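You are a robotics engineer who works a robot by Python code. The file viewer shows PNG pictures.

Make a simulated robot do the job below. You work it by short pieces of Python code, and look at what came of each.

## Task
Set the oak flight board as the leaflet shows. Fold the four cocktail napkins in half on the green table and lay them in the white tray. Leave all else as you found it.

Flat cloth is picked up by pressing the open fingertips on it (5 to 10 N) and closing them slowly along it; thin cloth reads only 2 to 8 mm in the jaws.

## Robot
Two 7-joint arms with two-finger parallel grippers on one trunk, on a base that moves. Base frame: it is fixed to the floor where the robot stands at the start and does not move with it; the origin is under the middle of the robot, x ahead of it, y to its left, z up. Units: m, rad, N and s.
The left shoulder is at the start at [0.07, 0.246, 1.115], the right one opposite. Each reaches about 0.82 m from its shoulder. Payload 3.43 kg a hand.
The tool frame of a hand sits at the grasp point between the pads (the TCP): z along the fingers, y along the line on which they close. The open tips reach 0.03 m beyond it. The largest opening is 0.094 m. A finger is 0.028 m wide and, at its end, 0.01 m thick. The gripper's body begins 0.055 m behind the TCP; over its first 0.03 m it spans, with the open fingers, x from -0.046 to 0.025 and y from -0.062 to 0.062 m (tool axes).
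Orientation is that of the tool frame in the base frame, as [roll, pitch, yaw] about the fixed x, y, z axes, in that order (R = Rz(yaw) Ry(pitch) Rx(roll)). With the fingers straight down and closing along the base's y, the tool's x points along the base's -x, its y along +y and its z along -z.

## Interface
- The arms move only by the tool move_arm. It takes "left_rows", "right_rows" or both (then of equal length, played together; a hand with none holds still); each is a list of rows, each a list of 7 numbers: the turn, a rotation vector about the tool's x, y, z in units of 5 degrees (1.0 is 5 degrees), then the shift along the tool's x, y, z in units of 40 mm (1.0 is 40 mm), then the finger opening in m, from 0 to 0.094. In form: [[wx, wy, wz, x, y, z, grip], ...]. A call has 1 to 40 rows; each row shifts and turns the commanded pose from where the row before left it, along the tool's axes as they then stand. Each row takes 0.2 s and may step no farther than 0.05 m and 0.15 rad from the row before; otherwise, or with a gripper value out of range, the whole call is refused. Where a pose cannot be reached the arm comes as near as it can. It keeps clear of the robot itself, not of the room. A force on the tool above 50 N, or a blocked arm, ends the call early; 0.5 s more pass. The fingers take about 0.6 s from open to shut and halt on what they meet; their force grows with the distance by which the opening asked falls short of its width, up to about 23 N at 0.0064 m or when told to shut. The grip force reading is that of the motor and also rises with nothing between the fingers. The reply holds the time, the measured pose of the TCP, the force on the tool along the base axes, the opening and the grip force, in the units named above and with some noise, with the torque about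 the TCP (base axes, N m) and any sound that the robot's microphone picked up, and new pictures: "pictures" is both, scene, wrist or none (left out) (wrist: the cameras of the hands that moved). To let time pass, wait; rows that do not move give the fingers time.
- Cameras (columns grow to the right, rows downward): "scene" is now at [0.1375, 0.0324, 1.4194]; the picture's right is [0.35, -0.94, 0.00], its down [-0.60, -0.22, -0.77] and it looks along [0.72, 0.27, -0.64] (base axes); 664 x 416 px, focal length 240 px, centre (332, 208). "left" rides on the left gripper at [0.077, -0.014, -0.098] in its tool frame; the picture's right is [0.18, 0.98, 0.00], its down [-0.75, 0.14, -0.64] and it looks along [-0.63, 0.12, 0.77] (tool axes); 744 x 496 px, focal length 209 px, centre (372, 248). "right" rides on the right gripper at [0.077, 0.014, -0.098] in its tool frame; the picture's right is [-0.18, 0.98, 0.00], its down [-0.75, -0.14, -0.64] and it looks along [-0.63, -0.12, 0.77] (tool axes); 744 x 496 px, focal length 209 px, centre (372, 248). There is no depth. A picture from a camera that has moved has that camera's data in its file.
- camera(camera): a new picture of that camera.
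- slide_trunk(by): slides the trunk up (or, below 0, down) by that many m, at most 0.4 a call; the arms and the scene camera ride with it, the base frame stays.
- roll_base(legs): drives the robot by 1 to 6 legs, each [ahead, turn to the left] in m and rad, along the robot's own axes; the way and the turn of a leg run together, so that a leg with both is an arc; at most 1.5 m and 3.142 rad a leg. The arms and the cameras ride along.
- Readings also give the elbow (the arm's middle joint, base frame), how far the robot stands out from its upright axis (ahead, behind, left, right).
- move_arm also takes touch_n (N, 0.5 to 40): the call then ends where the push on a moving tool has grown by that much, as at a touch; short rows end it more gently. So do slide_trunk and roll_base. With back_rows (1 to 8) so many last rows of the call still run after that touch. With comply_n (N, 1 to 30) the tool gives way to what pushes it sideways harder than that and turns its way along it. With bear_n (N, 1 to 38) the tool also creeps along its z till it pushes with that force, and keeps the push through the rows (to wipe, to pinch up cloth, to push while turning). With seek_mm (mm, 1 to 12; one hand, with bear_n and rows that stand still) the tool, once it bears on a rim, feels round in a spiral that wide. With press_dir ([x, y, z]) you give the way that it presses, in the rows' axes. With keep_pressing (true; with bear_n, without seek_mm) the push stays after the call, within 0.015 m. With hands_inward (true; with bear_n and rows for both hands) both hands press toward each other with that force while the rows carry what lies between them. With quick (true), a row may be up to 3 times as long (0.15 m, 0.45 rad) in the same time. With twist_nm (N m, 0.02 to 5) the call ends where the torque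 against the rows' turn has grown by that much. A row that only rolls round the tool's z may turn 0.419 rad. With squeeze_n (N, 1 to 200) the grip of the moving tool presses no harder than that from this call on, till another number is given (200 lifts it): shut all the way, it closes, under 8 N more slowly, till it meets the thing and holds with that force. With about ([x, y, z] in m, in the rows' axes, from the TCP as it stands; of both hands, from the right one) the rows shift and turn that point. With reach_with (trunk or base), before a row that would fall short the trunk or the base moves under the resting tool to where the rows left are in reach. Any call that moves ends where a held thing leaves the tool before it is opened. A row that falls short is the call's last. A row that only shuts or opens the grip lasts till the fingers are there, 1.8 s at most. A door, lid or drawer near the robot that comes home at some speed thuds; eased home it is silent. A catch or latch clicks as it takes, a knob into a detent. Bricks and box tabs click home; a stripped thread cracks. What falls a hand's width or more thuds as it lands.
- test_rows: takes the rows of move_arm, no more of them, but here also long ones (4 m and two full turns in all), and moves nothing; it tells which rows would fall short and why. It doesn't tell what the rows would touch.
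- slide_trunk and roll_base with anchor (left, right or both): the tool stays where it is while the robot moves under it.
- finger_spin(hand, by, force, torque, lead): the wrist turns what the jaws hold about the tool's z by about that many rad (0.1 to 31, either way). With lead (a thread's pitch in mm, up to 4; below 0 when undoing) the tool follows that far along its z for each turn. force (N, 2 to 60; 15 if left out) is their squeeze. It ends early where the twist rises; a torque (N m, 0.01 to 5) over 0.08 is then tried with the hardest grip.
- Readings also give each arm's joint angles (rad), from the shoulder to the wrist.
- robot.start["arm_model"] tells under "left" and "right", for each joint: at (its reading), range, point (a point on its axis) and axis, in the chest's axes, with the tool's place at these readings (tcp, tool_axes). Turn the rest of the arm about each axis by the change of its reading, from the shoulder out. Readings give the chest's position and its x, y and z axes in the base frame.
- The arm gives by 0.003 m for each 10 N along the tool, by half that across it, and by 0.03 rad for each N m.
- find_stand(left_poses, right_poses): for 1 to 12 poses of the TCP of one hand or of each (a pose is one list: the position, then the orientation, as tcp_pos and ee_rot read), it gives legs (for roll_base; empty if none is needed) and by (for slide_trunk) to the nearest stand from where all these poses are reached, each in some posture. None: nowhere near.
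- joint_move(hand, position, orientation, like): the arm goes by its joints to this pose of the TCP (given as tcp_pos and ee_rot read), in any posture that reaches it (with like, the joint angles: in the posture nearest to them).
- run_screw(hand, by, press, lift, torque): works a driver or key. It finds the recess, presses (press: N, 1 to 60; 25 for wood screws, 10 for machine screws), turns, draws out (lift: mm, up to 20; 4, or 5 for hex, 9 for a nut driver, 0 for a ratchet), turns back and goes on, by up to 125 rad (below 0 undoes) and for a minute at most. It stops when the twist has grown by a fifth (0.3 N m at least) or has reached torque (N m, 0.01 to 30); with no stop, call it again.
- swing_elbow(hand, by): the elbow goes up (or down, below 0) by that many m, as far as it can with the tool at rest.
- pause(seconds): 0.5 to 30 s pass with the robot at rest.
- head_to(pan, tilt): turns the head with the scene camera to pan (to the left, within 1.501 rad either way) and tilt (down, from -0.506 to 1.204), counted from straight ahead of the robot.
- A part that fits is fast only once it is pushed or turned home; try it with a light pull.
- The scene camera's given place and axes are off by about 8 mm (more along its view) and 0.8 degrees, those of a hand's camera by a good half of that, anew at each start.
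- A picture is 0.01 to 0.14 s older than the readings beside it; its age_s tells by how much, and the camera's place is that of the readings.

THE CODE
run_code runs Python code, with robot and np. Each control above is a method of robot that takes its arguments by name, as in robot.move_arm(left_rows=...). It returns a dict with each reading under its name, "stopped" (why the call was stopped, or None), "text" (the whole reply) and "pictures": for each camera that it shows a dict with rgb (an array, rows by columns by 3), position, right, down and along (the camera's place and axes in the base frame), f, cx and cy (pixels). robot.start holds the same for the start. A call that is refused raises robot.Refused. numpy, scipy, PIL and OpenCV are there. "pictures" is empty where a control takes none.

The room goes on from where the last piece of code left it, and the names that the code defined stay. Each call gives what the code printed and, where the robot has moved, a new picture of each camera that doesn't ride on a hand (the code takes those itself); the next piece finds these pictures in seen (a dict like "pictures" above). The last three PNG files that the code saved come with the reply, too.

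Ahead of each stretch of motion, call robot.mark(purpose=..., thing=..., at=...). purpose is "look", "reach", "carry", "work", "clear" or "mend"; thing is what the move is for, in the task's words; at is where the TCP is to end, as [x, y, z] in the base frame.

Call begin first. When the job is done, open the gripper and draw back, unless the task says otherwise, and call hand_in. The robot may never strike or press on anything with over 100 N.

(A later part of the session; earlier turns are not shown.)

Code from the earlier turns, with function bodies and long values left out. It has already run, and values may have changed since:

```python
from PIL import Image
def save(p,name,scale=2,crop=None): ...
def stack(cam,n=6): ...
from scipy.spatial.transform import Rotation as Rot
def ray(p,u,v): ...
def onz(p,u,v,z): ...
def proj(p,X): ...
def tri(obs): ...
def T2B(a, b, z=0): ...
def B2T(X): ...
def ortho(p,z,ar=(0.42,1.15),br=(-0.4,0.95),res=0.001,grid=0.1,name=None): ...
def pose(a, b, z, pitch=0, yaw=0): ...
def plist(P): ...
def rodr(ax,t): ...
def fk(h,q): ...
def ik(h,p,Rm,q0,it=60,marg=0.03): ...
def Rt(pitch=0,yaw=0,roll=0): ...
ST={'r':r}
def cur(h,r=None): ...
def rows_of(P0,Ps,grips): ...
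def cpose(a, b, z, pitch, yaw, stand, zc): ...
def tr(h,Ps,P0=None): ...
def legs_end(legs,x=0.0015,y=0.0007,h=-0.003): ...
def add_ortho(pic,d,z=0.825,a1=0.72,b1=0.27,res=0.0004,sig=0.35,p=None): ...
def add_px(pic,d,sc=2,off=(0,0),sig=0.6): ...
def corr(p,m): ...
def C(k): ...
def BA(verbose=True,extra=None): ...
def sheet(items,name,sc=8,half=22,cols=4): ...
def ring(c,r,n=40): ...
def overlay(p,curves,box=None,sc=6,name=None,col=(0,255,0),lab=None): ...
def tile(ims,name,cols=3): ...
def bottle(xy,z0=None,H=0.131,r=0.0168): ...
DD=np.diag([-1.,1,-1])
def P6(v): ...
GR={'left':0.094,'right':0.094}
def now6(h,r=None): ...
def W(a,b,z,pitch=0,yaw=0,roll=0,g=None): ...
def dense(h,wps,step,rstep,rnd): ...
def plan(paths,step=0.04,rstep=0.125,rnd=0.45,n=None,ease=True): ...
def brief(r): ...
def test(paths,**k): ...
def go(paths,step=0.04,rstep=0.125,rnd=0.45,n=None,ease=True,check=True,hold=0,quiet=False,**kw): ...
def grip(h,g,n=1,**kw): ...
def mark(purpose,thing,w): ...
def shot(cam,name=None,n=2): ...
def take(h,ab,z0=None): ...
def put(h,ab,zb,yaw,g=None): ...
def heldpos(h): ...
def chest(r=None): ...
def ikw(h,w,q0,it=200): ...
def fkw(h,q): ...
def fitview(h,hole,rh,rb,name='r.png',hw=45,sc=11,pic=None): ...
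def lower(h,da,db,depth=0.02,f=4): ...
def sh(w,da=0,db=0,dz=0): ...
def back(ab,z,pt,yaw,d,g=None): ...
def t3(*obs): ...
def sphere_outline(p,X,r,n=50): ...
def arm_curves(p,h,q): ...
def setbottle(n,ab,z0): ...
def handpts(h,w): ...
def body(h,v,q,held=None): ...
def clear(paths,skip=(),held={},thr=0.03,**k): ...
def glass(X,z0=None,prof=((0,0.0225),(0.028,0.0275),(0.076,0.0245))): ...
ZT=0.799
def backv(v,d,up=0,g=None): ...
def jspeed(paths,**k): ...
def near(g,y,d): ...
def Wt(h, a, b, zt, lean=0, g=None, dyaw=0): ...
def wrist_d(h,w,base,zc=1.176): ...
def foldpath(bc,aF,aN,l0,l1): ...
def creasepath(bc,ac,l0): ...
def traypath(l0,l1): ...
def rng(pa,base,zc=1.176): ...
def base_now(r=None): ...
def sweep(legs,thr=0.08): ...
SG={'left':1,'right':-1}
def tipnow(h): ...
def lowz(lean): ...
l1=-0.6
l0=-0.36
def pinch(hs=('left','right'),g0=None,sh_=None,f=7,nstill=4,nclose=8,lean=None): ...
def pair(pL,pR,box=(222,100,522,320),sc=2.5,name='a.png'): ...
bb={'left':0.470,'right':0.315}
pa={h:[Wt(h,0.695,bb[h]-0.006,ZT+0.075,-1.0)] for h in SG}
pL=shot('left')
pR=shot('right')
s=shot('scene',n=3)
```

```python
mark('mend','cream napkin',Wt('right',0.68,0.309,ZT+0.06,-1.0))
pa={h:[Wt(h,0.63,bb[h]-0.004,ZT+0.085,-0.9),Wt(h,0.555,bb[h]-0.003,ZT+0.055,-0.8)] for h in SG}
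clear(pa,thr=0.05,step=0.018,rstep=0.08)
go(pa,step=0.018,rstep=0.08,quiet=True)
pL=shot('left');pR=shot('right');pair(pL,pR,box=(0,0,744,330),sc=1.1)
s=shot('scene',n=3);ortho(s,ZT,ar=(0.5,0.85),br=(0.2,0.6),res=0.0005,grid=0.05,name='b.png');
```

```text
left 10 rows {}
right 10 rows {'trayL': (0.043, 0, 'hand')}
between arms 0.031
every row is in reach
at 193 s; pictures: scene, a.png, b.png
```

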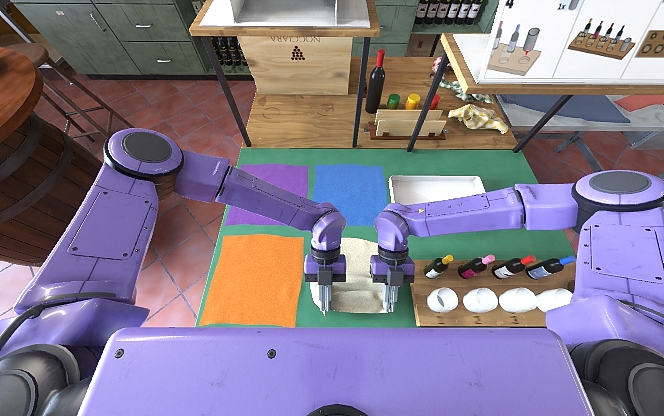

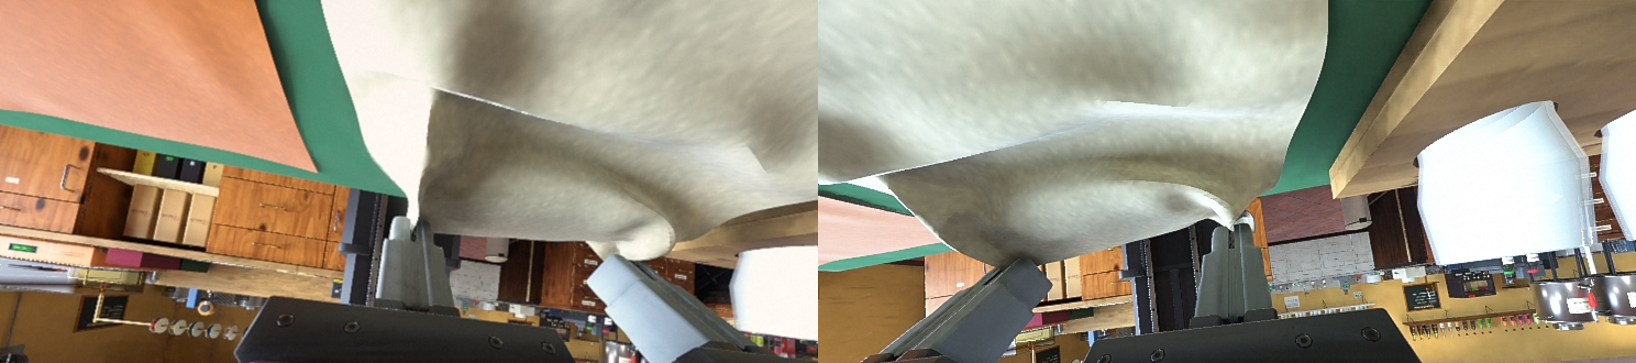

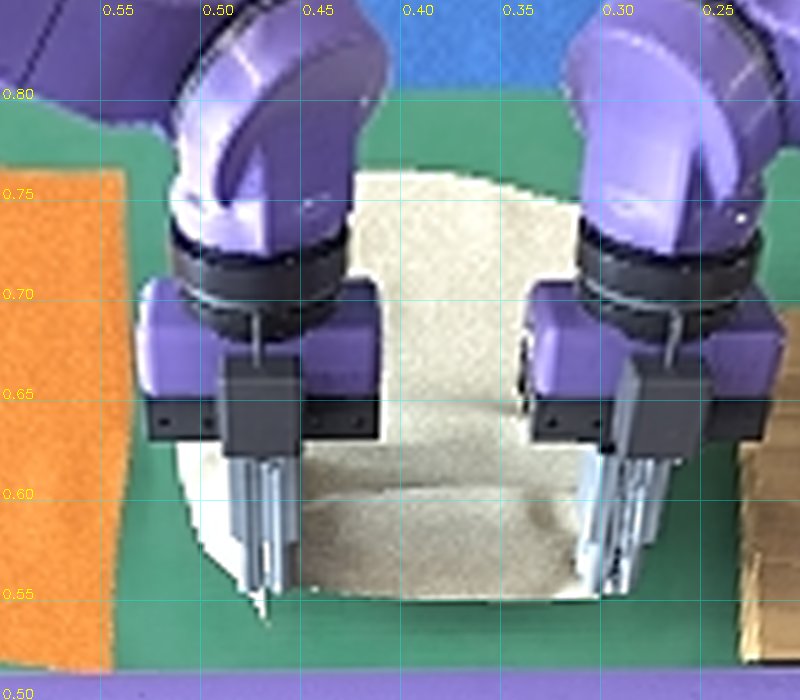

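```python
l0=-0.38
go({h:[Wt(h,0.53,bb[h],ZT+0.03,-0.55),Wt(h,0.518,bb[h]+SG[h]*0.002,lowz(l0)+0.006,l0)] for h in SG},step=0.015,rstep=0.08,quiet=True)
go({h:[Wt(h,0.518,bb[h]+SG[h]*0.012,lowz(l0)+0.006,l0,g=0.04),Wt(h,0.55,bb[h]+SG[h]*0.02,ZT+0.04,-0.35,g=0.06),Wt(h,0.60,bb[h]+SG[h]*0.04,ZT+0.08,-0.3)] for h in SG},step=0.015,rnd=0.2)
pL=shot('left');pR=shot('right');pair(pL,pR,box=(0,0,744,330),sc=1.1)
s=shot('scene',n=3);ortho(s,ZT,ar=(0.5,0.85),br=(0.2,0.6),res=0.0005,grid=0.05,name='b.png');
Image.fromarray(np.hstack([ortho(p_,ZT+0.002,ar=(0.48,0.8),br=(0.22,0.58),res=0.0005,grid=0.05) for p_ in(pL,pR)])).save('c.png')
```

```text
t=197.9 stopped=None
 left [ 0.6078  0.5094  0.9079  0.3     3.1466 -0.0086] F=[-0.1, -0.7, 1.0] w=0.06 gf=0.1 q=[1.96, 0.31, 0.84, 2.23, 1.64, 0.99, 1.28]
 right [ 0.6084  0.2745  0.9074  0.305  -3.1456 -0.0036] F=[-0.1, 0.8, 0.1] w=0.0602 gf=0.0 q=[1.75, 0.99, 0.9, 2.42, 1.15, 1.42, 0.95]
 left joints allow a turn about the tool's z of: [4.189, -1.745]
 right joints allow a turn about the tool's z of: [2.094, -4.014]
at 198 s; pictures: scene, a.png, b.png, c.png
```

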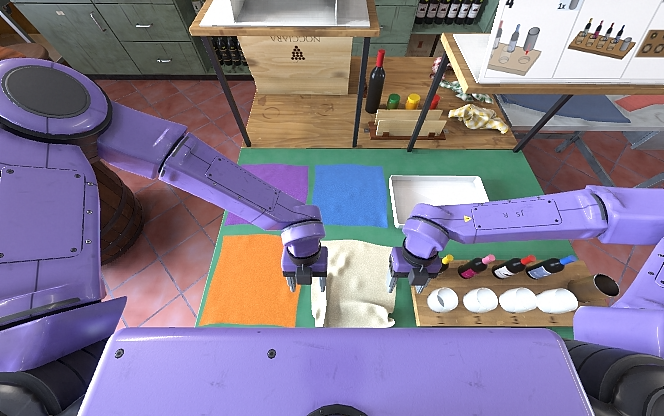

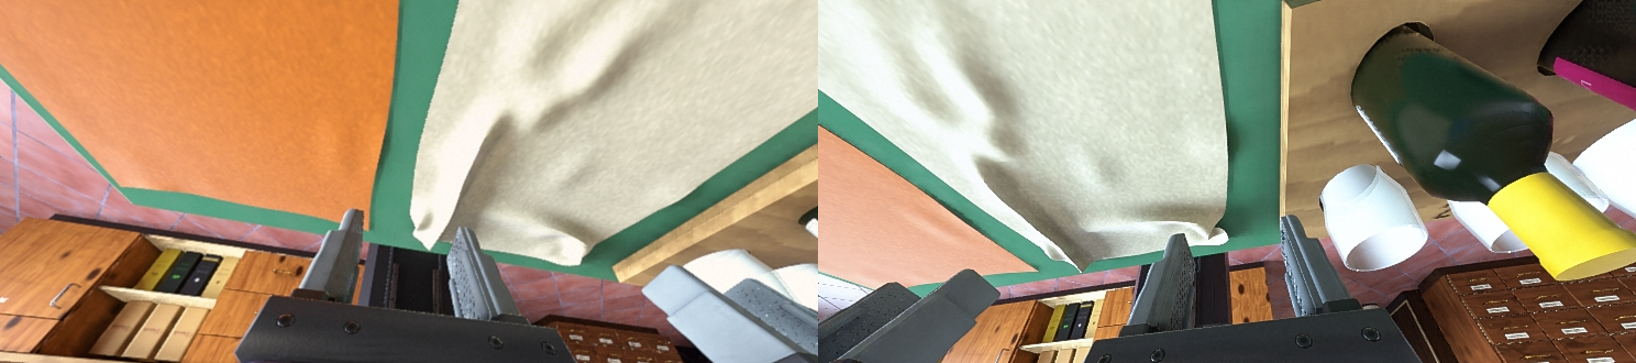

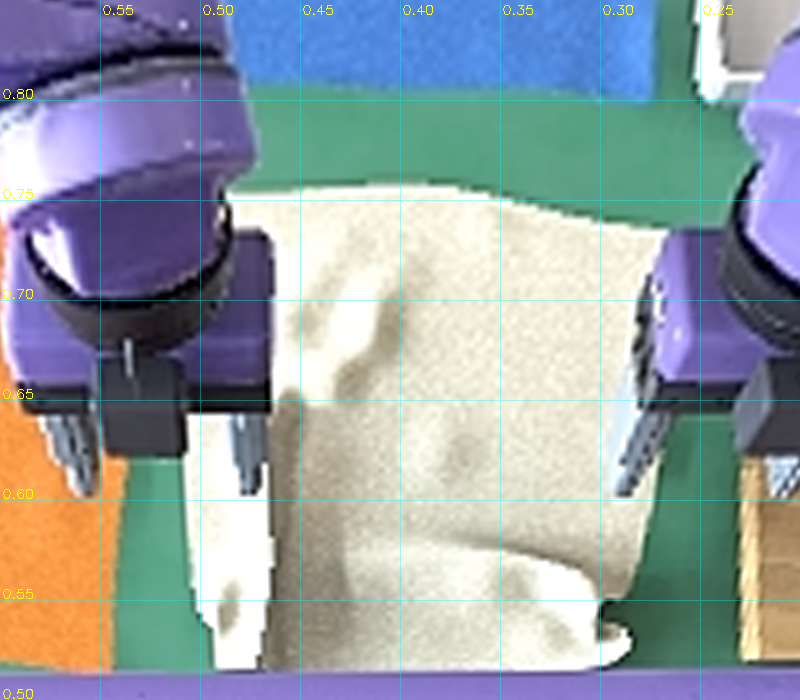

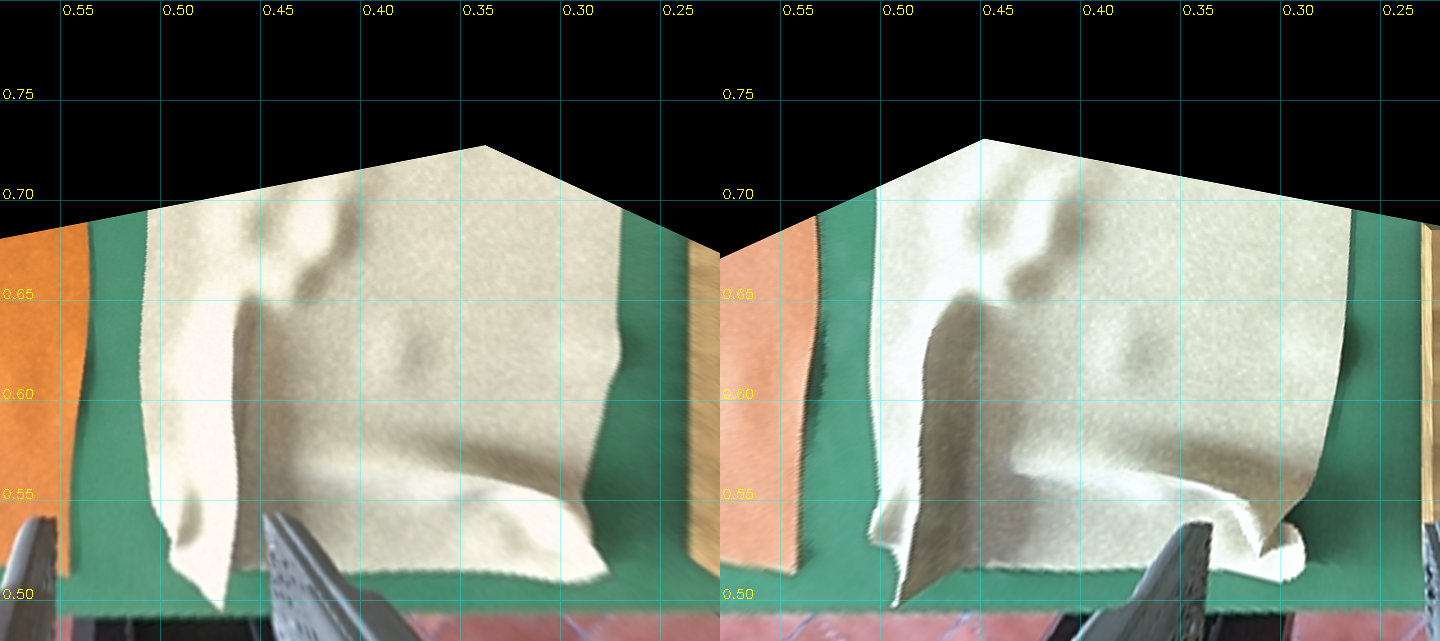

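```python
pL=shot('left',n=4);pR=shot('right',n=4)
save(pR,'a.png',8,(270,160,410,260));save(pL,'b.png',6,(350,120,560,260));save(shot('scene',n=4),'c.png',10,(300,270,410,335))
```

```text
at 198 s; pictures: a.png, b.png, c.png
```

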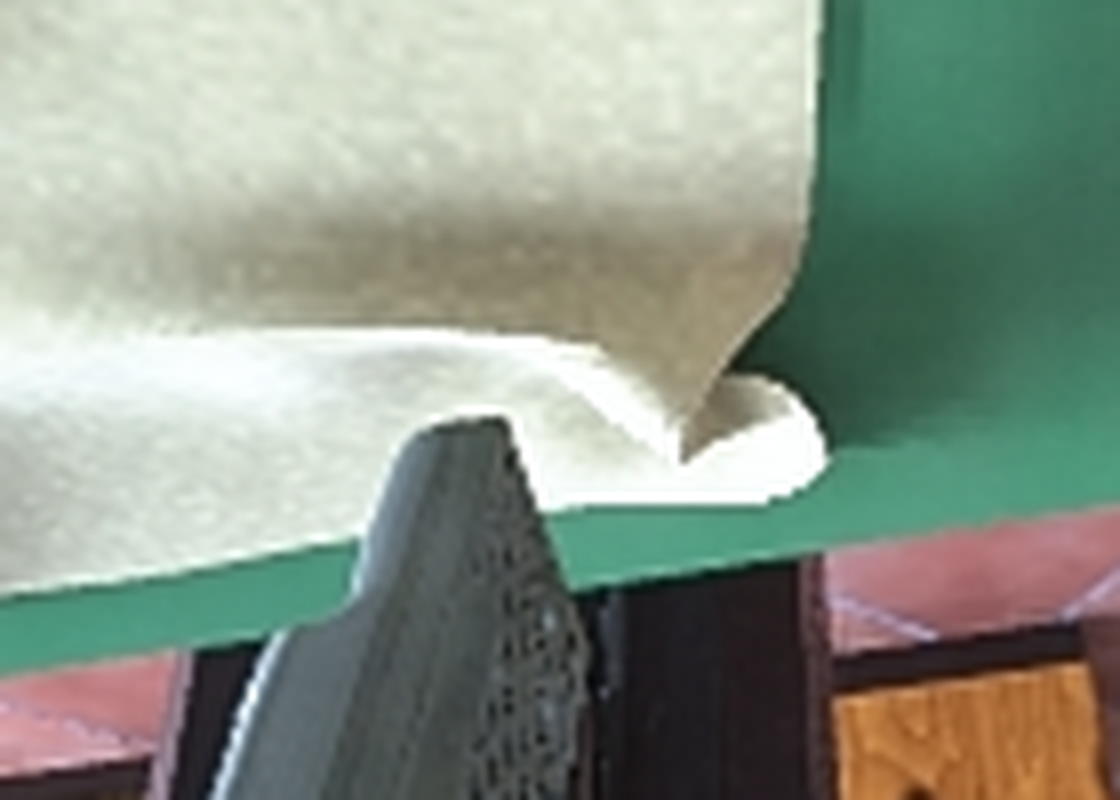

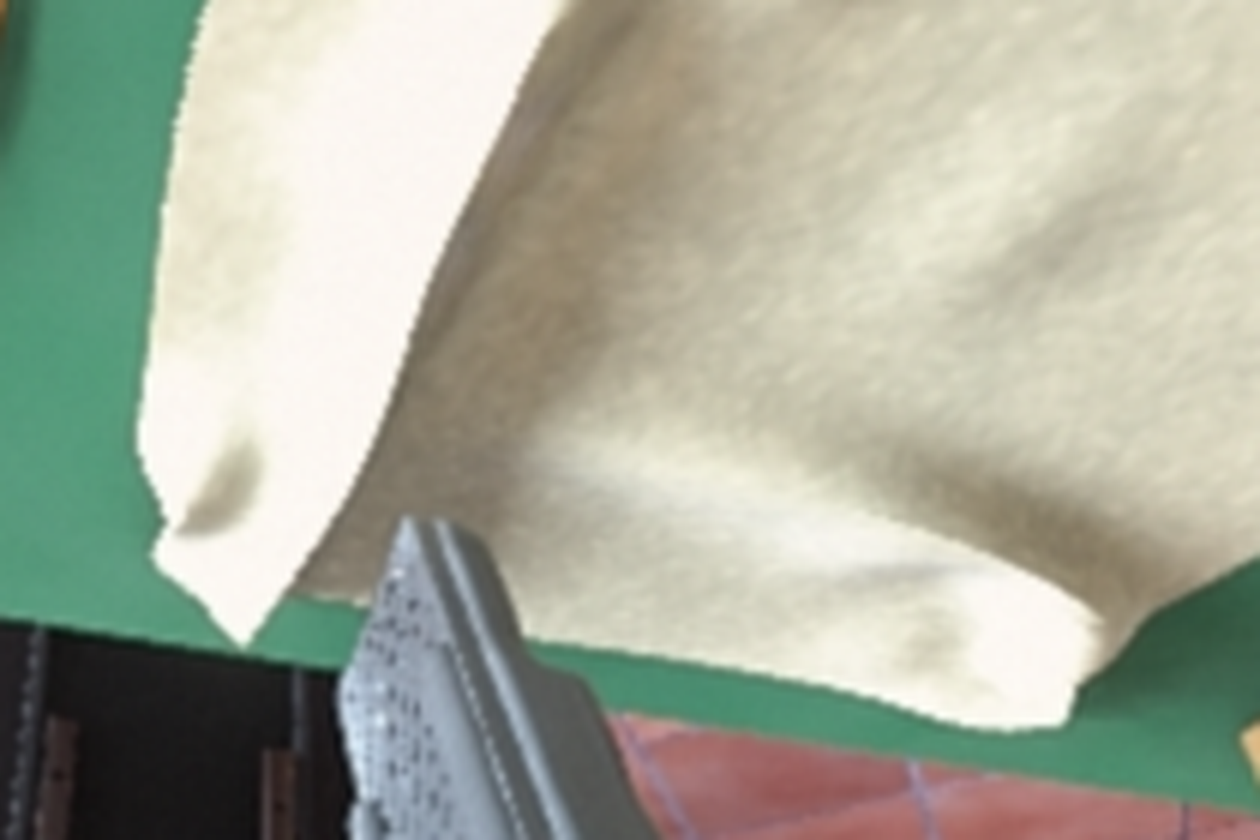

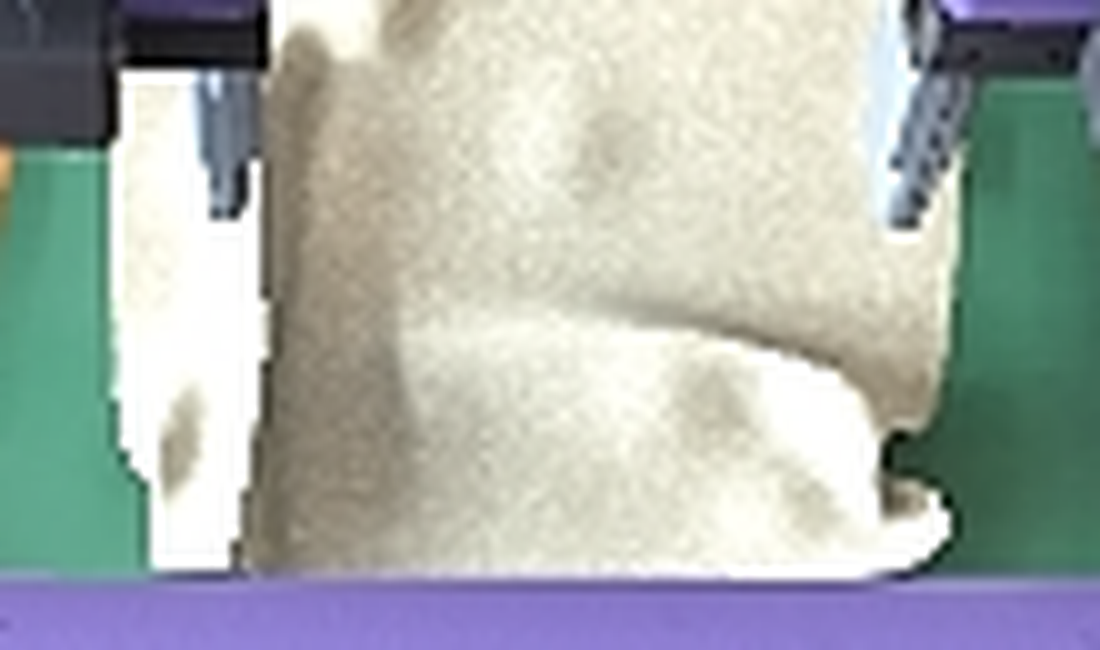

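```python
def Tp(a,b,zt,pitch,yaw,roll=0,g=None):
    z=Rt(pitch,yaw,roll)[:,2];return W(a-0.03*z[0],b-0.03*z[1],zt-0.03*z[2],pitch,yaw,roll,g=g)
ZC0=0.801
pa={'left':[Tp(0.535,0.503,ZC0+0.035,0.36,np.pi,0,g=0.0),Tp(0.527,0.501,ZC0+0.011,0.36,np.pi,0)],
    'right':[Tp(0.515,0.298,ZC0+0.035,0.40,-np.pi,0.1,g=0.0),Tp(0.508,0.302,ZC0+0.013,0.40,-np.pi,0.1)]}
clear({'left':pa['left']+[Tp(0.527,0.523,ZC0+0.005,0.36,np.pi,0)],'right':pa['right']+[Tp(0.499,0.279,ZC0+0.006,0.40,-np.pi,0.1)]},thr=0.04,step=0.02)
mark('mend','cream napkin',Tp(0.499,0.279,ZC0,0.40,-np.pi,0.1))
go(pa,step=0.018,quiet=True)
def wipe(ds,f=6,nstill=4,n=7):
    rows={}
    for h,d in ds.items():
        _,Rm=cur(h);e=Rm.inv().apply(T2B(d[0],d[1],0.))/0.04/n
        rows[h+'_rows']=[[0]*6+[GR[h]]]*nstill+[[0,0,0,*map(float,e),GR[h]]]*n
    r=robot.move_arm(**rows,bear_n=f);ST['r']=r;brief(r);print({h:tipnow(h) for h in ds});return r
r=wipe({'left':(0.0,0.02),'right':(-0.008,-0.023)})
pL=shot('left');pR=shot('right');pair(pL,pR,box=(100,0,644,330),sc=1.5)
s=shot('scene',n=3);ortho(s,ZT,ar=(0.5,0.85),br=(0.2,0.6),res=0.0005,grid=0.05,name='b.png');
```

```text
left 9 rows {}
right 9 rows {'board': (0.035, 8, 'hand'), 'yelneck': (0.035, 0, 'hand'), 'G3': (0.025, 8, 'hand')}
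between arms 0.064
every row is in reach
t=202.7 stopped=None
 left [0.5353 0.5199 0.8338 0.356  3.1396 0.0106] F=[0.1, -3.4, 4.6] w=0.0 gf=17.5 q=[1.76, 0.19, 0.7, 2.26, 1.38, 0.78, 1.61]
 right [ 0.5092  0.2811  0.8345  0.389  -3.1436  0.1026] F=[0.2, 1.9, 1.9] w=0.0 gf=18.0 q=[1.49, 0.76, 0.77, 2.43, 0.89, 1.33, 1.3]
 left joints allow a turn about the tool's z of: [4.538, -3.142]
 right joints allow a turn about the tool's z of: [3.316, -4.712]
{'left': array([0.5249, 0.5196, 0.8057]), 'right': array([0.4978, 0.278 , 0.8069])}
at 203 s; pictures: scene, a.png, b.png
```

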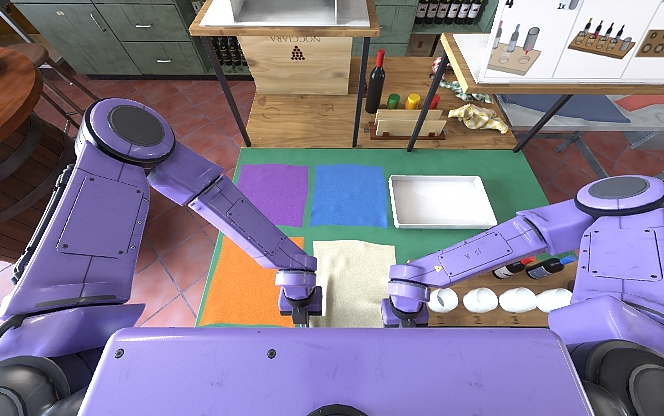

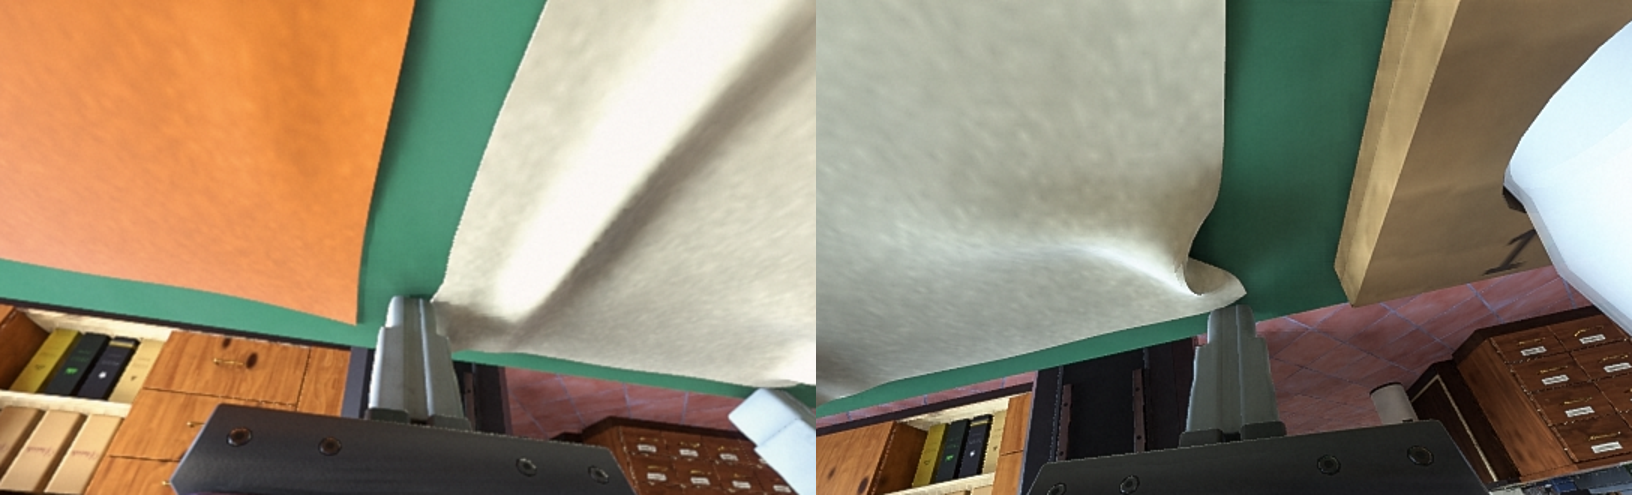

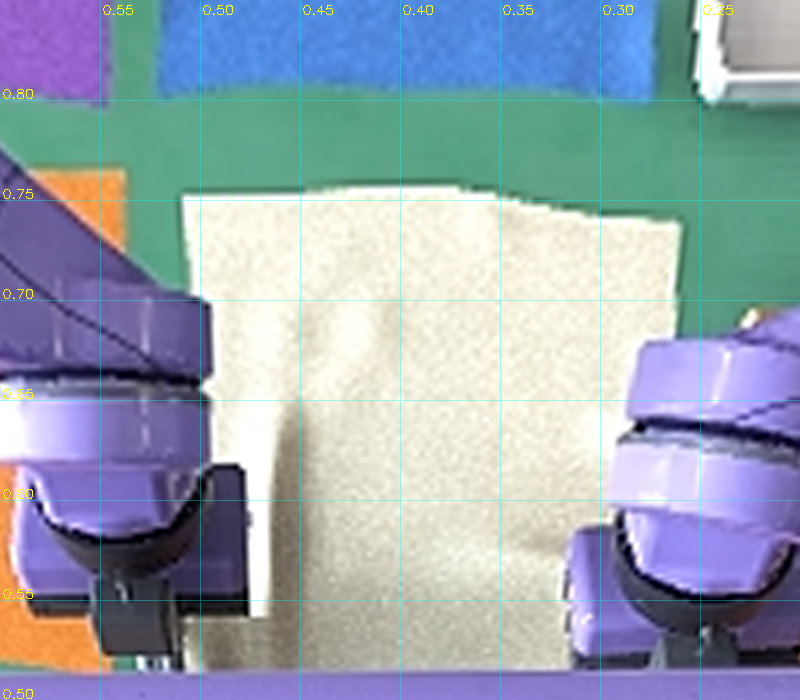

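```python
def Tm(h,a,b,zt,out,lean=0,g=None,dyaw=0):
    # jaws close along a, camera inward; out: wrist leans outward; lean>0: fingers point away from the robot
    Rm=(Rot.from_euler('z',dyaw)*Rot.from_euler('y',-lean)).as_matrix()@Rt(-out,SG[h]*np.pi/2)
    y,pt,ro=Rot.from_matrix(Rm@DD).as_euler('ZYX');return Tp(a,b,zt,-pt,y,ro,g=g)
OUT={'left':0.42,'right':0.1}
mid={'left':(0.628,0.479),'right':(0.616,0.296)}
def zc(h): return ZC0+0.014*np.sin(OUT[h])
vl,vr=now6('left'),now6('right')
pa={'left':[W(vl[0]+0.004,vl[1],vl[2]+0.025,*vl[3:]),W(0.61,0.51,0.885,0.05,np.pi*0.78,0.0,g=0.06),Tm('left',*mid['left'],zc('left')+0.03,OUT['left'])],
    'right':[W(vr[0]+0.004,vr[1]+0.002,vr[2]+0.018,*vr[3:]),W(0.60,0.305,0.875,0.25,-np.pi*0.78,0.05,g=0.06),Tm('right',*mid['right'],zc('right')+0.03,OUT['right'])]}
clear(pa,thr=0.04,step=0.02,rstep=0.12);jspeed(pa,step=0.02,rstep=0.12)
sep=(mid['left'][1]-mid['right'][1])/2;bc=(mid['left'][1]+mid['right'][1])/2;BT=0.096
def both(a,b,zt,lean=0,g=None,sp=None): return {h:Tm(h,a,b+SG[h]*(sp or sep),zt,OUT[h],lean,g) for h in SG}
def seq(*ws): return {h:[w[h] for w in ws] for h in SG}
rest=seq({h:Tm(h,*mid[h],zc(h),OUT[h]) for h in SG},both(0.70,bc,ZT+0.08),both(0.775,bc,ZT+0.125,0.1),both(0.765,bc,ZT+0.09,0.2),both(0.685,bc,ZT+0.012,0.4),both(0.78,bc,ZT+0.15,0.35),both(0.85,0.25,ZT+0.155,0.5),both(0.88,BT,ZT+0.15,0.6),both(0.955,BT,ZT+0.115,0.6),both(0.86,BT,ZT+0.018,0.55))
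pf={h:pa[h]+rest[h] for h in SG}
t=robot.test_rows(**{h+'_rows':rows_of(cur(h),[P6(w) for w in pf[h]],[0.04]*len(pf[h])) for h in SG});print(t['text'])
for h in SG: print([float(round(wrist_d(h,w,base_now(),1.218),3)) for w in pf[h]])
```

```text
left 17 rows {}
right 17 rows {'board': (0.037, 3, 'hand'), 'G3': (0.026, 0, 'hand')}
between arms 0.027
every row is in reach
left max joint step [0.05 0.04 0.03 0.02 0.12 0.09 0.08] end [2.   0.24 0.54 2.35 0.44 0.38 0.99] j4max 2.39 j6min 0.38
right max joint step [0.04 0.04 0.04 0.02 0.05 0.07 0.11] end [1.93 0.71 0.53 2.48 0.78 0.92 0.02] j4max 2.48 j6min 0.92
left hand would fall short: row 12 (row 12: the arm would meet the robot's body; short by 0.004 m and 0.0 rad; another posture of the arm reaches the last pose; with reach_with the robot looks for a place from which the rows are in reach)
[0.309, 0.306, 0.299, 0.318, 0.333, 0.366, 0.351, 0.313, 0.323, 0.43, 0.549, 0.606, 0.579]
[0.266, 0.293, 0.261, 0.281, 0.306, 0.342, 0.323, 0.277, 0.293, 0.332, 0.405, 0.476, 0.442]
at 203 s; pictures: scene
```

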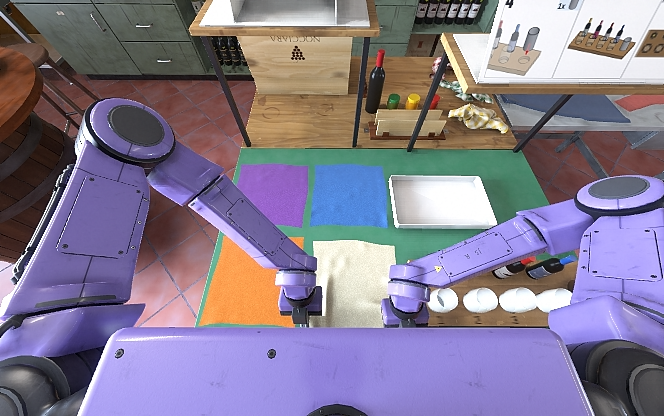

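```python
pa['right'][-1]=Tm('right',*mid['right'],zc('right')+0.02,OUT['right']);pa['left'][-1]=Tm('left',*mid['left'],zc('left')+0.02,OUT['left'])
mark('reach','cream napkin',Tm('right',*mid['right'],zc('right'),OUT['right']))
go(pa,step=0.02,rstep=0.12)
pL=shot('left');pR=shot('right');pair(pL,pR,box=(60,0,684,330),sc=1.3)
s=shot('scene',n=3);ortho(s,ZT,ar=(0.48,0.85),br=(0.2,0.6),res=0.0005,grid=0.05,name='b.png');
Image.fromarray(np.hstack([ortho(p_,ZT+0.002,ar=(0.48,0.8),br=(0.22,0.58),res=0.0005,grid=0.05) for p_ in(pL,pR)])).save('c.png')
```

```text
t=206.6 stopped=None
 left [ 0.6275  0.4918  0.8519 -0.412   1.5686  0.0036] F=[-0.8, 1.7, 0.2] w=0.0611 gf=0.1 q=[1.95, 0.23, 0.54, 2.32, 0.44, 0.39, 0.96]
 right [ 0.6166  0.2935  0.8509 -0.098  -1.5696 -0.0016] F=[-0.6, -0.4, 0.2] w=0.0588 gf=0.0 q=[1.9, 0.68, 0.52, 2.46, 0.75, 0.9, 0.06]
 left joints allow a turn about the tool's z of: [2.793, -4.363]
 right joints allow a turn about the tool's z of: [3.491, -4.363]
at 207 s; pictures: scene, a.png, b.png, c.png
```

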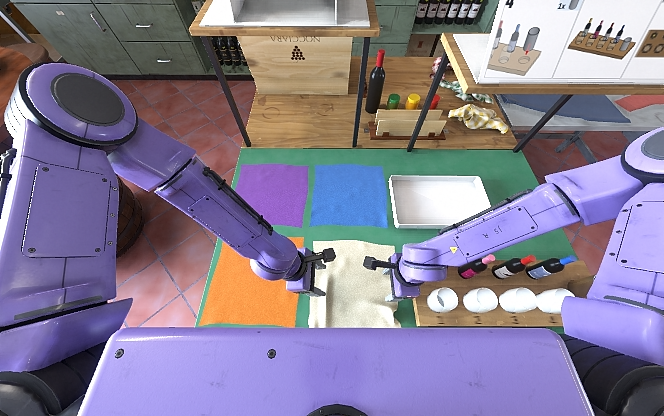

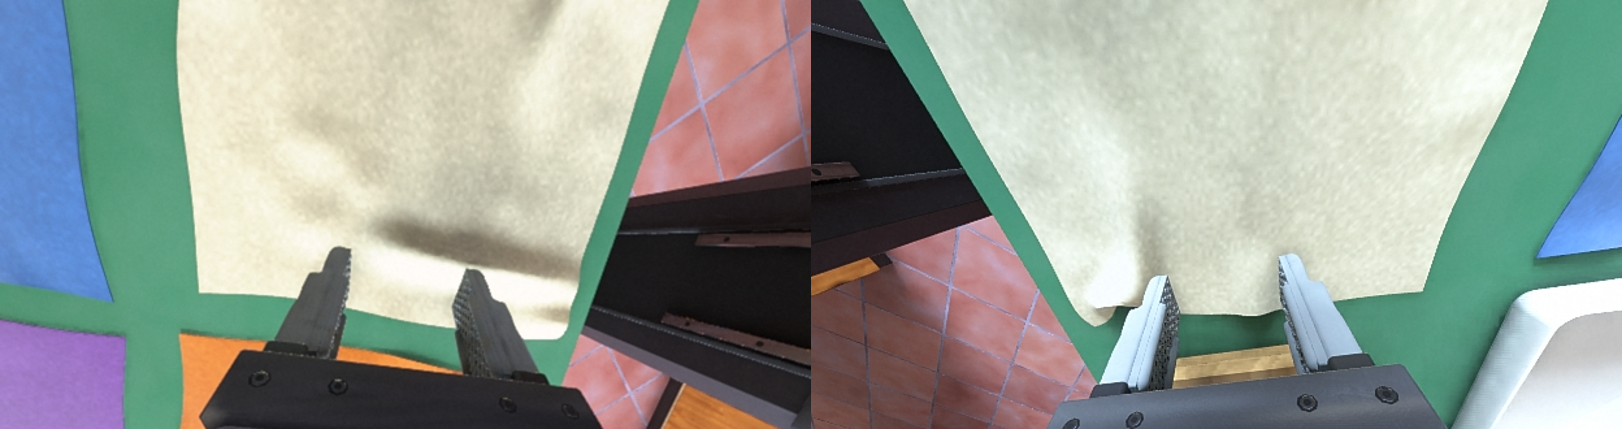

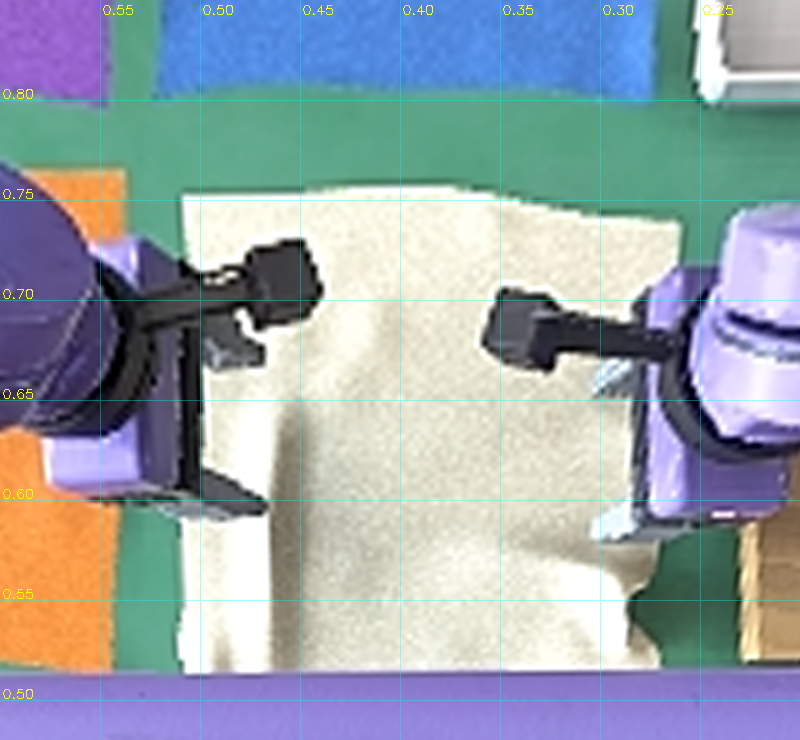

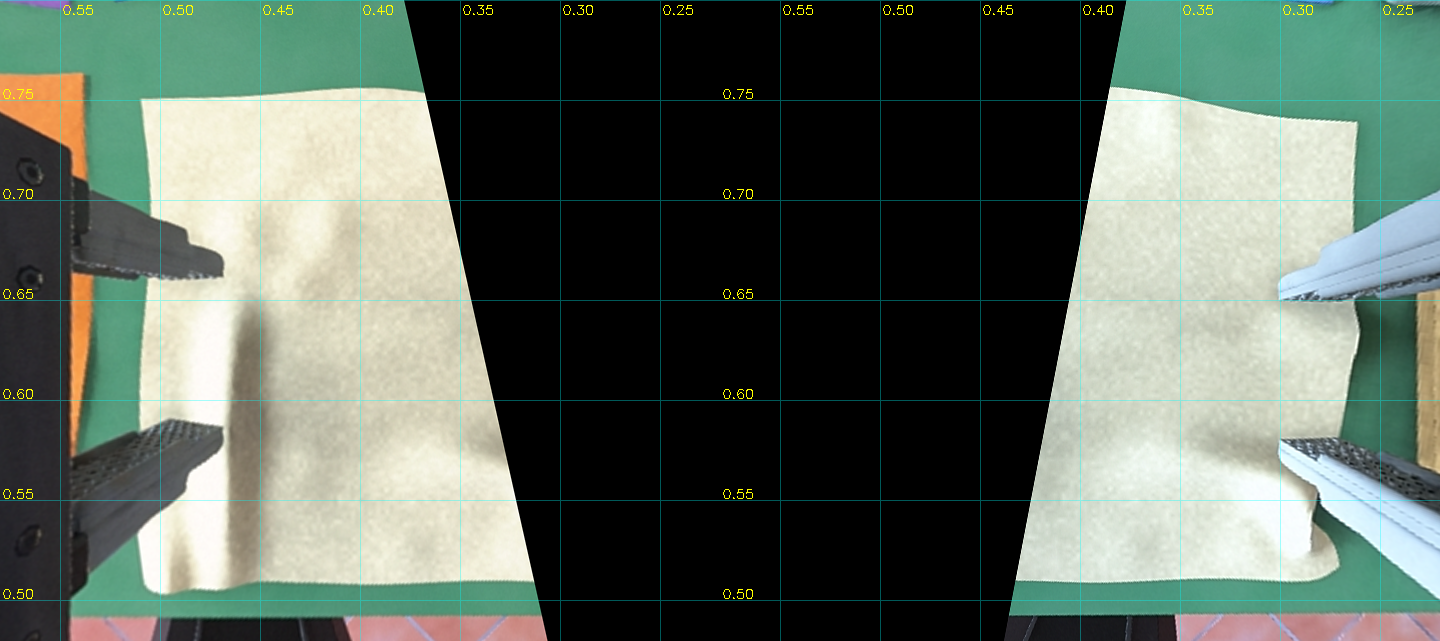

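```python
def pinch2(hs=('left','right'),g0=0.06,f=9,nstill=4,nclose=11):
    gs=list(np.linspace(g0,0.01,nclose))[1:]+[0,0,0]
    r=robot.move_arm(**{h+'_rows':[[0]*6+[g0]]*nstill+[[0]*6+[float(g)] for g in gs] for h in hs},bear_n=f);ST['r']=r
    for h in hs: GR[h]=0.
    brief(r);print({h:tipnow(h) for h in hs});return r
mark('work','cream napkin',Tm('right',*mid['right'],zc('right'),OUT['right']))
go({h:[Tm(h,mid[h][0]-0.0005,mid[h][1]+SG[h]*0.001,zc(h)+0.003,OUT[h])] for h in SG},step=0.009,quiet=True)
r=pinch2()
pL=shot('left');pR=shot('right');pair(pL,pR,box=(60,0,684,330),sc=1.3)
s=shot('scene',n=3);ortho(s,ZT,ar=(0.48,0.85),br=(0.2,0.6),res=0.0005,grid=0.05,name='b.png');
Image.fromarray(np.hstack([ortho(p_,ZT+0.002,ar=(0.48,0.8),br=(0.22,0.58),res=0.0005,grid=0.05) for p_ in(pL,pR)])).save('c.png')
```

```text
t=218.4 stopped=None
 left [ 0.6272  0.4918  0.8341 -0.422   1.5746 -0.0016] F=[-4.0, 12.8, 23.3] w=0.0022 gf=10.7 q=[1.87, 0.25, 0.54, 2.28, 0.38, 0.43, 0.95]
 right [ 0.614   0.2933  0.8323 -0.096  -1.5696 -0.0056] F=[-2.3, 1.5, 5.8] w=0.0027 gf=8.8 q=[1.83, 0.66, 0.52, 2.41, 0.7, 0.89, 0.09]
 left_mean force: [-1.53, 4.23, 7.34]
 right_mean force: [-0.76, -0.37, 8.67]
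 left joints allow a turn about the tool's z of: [2.793, -4.363]
 right joints allow a turn about the tool's z of: [4.363, -4.014]
{'left': array([0.6273, 0.4795, 0.8067]), 'right': array([0.6138, 0.2962, 0.8024])}
at 221 s; pictures: scene, a.png, b.png, c.png
```

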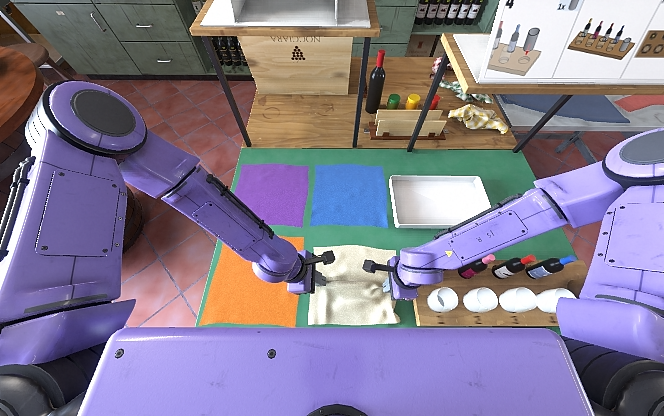

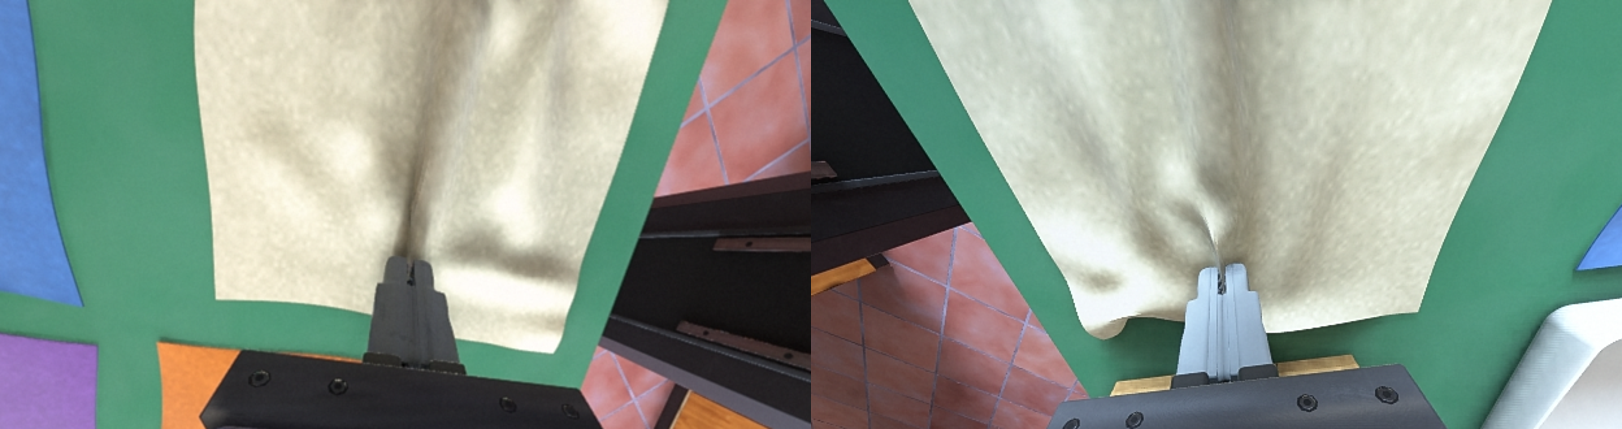

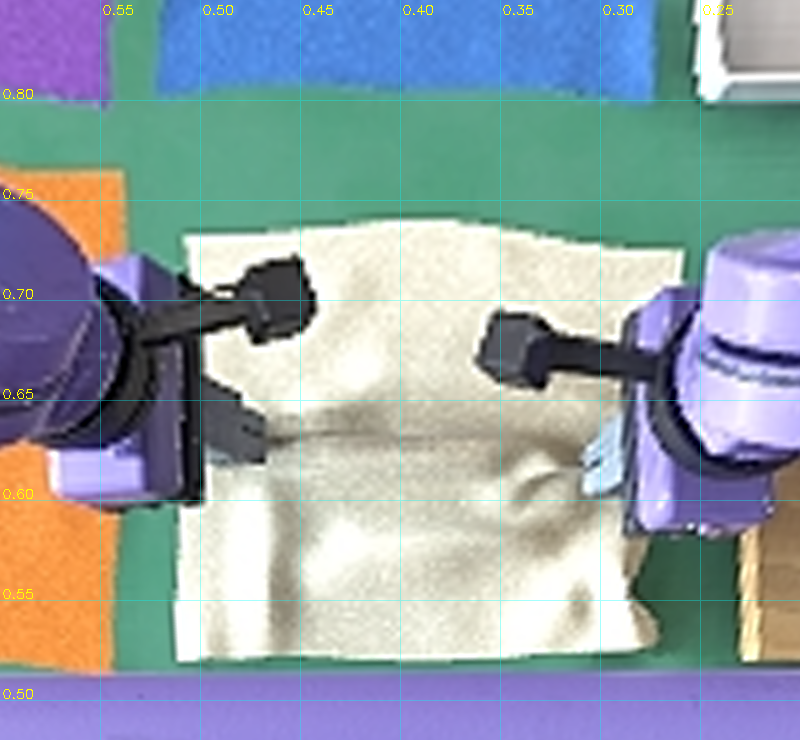

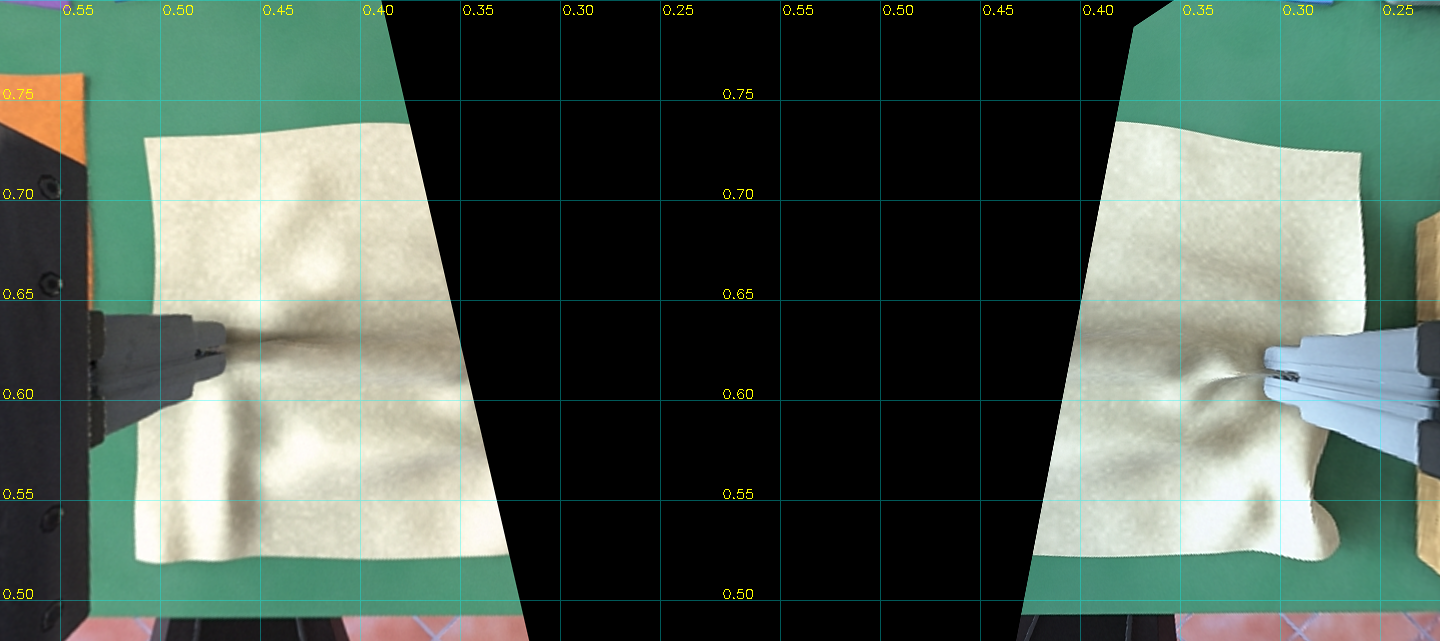

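```python
bc=0.388;sep=0.092
mark('work','cream napkin',both(0.68,bc,ZT+0.012,0.4)['right'])
pa=seq({h:Tm(h,tipnow(h)[0]+0.003,bc+SG[h]*sep,ZT+0.03,OUT[h]) for h in SG},both(0.69,bc,ZT+0.095),both(0.77,bc,ZT+0.135,0.1))
clear(pa,thr=0.04,step=0.022);jspeed(pa,step=0.022)
go(pa,step=0.022)
pL=shot('left');pR=shot('right');pair(pL,pR,box=(172,0,572,330),sc=2)
s=shot('scene',n=3);save(s,'b.png',6,(270,170,450,290))
```

```text
left 11 rows {}
right 11 rows {}
between arms 0.044
every row is in reach
left max joint step [0.09 0.04 0.02 0.04 0.08 0.1  0.04] end [ 2.47 -0.02  0.39  2.12  0.83 -0.26  1.17] j4max 2.32 j6min -0.26
right max joint step [0.08 0.02 0.02 0.04 0.12 0.02 0.1 ] end [ 2.24  0.72  0.65  2.21  1.42  0.96 -0.58] j4max 2.46 j6min 0.88
t=223.9 stopped=None
 left [ 0.7684  0.49    0.9589 -0.417   1.5216 -0.1086] F=[-1.2, 1.2, -0.7] w=0.0022 gf=10.5 q=[2.46, -0.03, 0.39, 2.11, 0.82, -0.26, 1.18]
 right [ 0.7675  0.2921  0.9611 -0.105  -1.5576  0.1066] F=[-0.9, -0.9, 0.2] w=0.0024 gf=8.5 q=[2.23, 0.73, 0.65, 2.22, 1.4, 0.96, -0.56]
 left joints allow a turn about the tool's z of: [6.109, -1.92]
 right joints allow a turn about the tool's z of: [3.665, -2.443]
at 225 s; pictures: scene, a.png, b.png
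```

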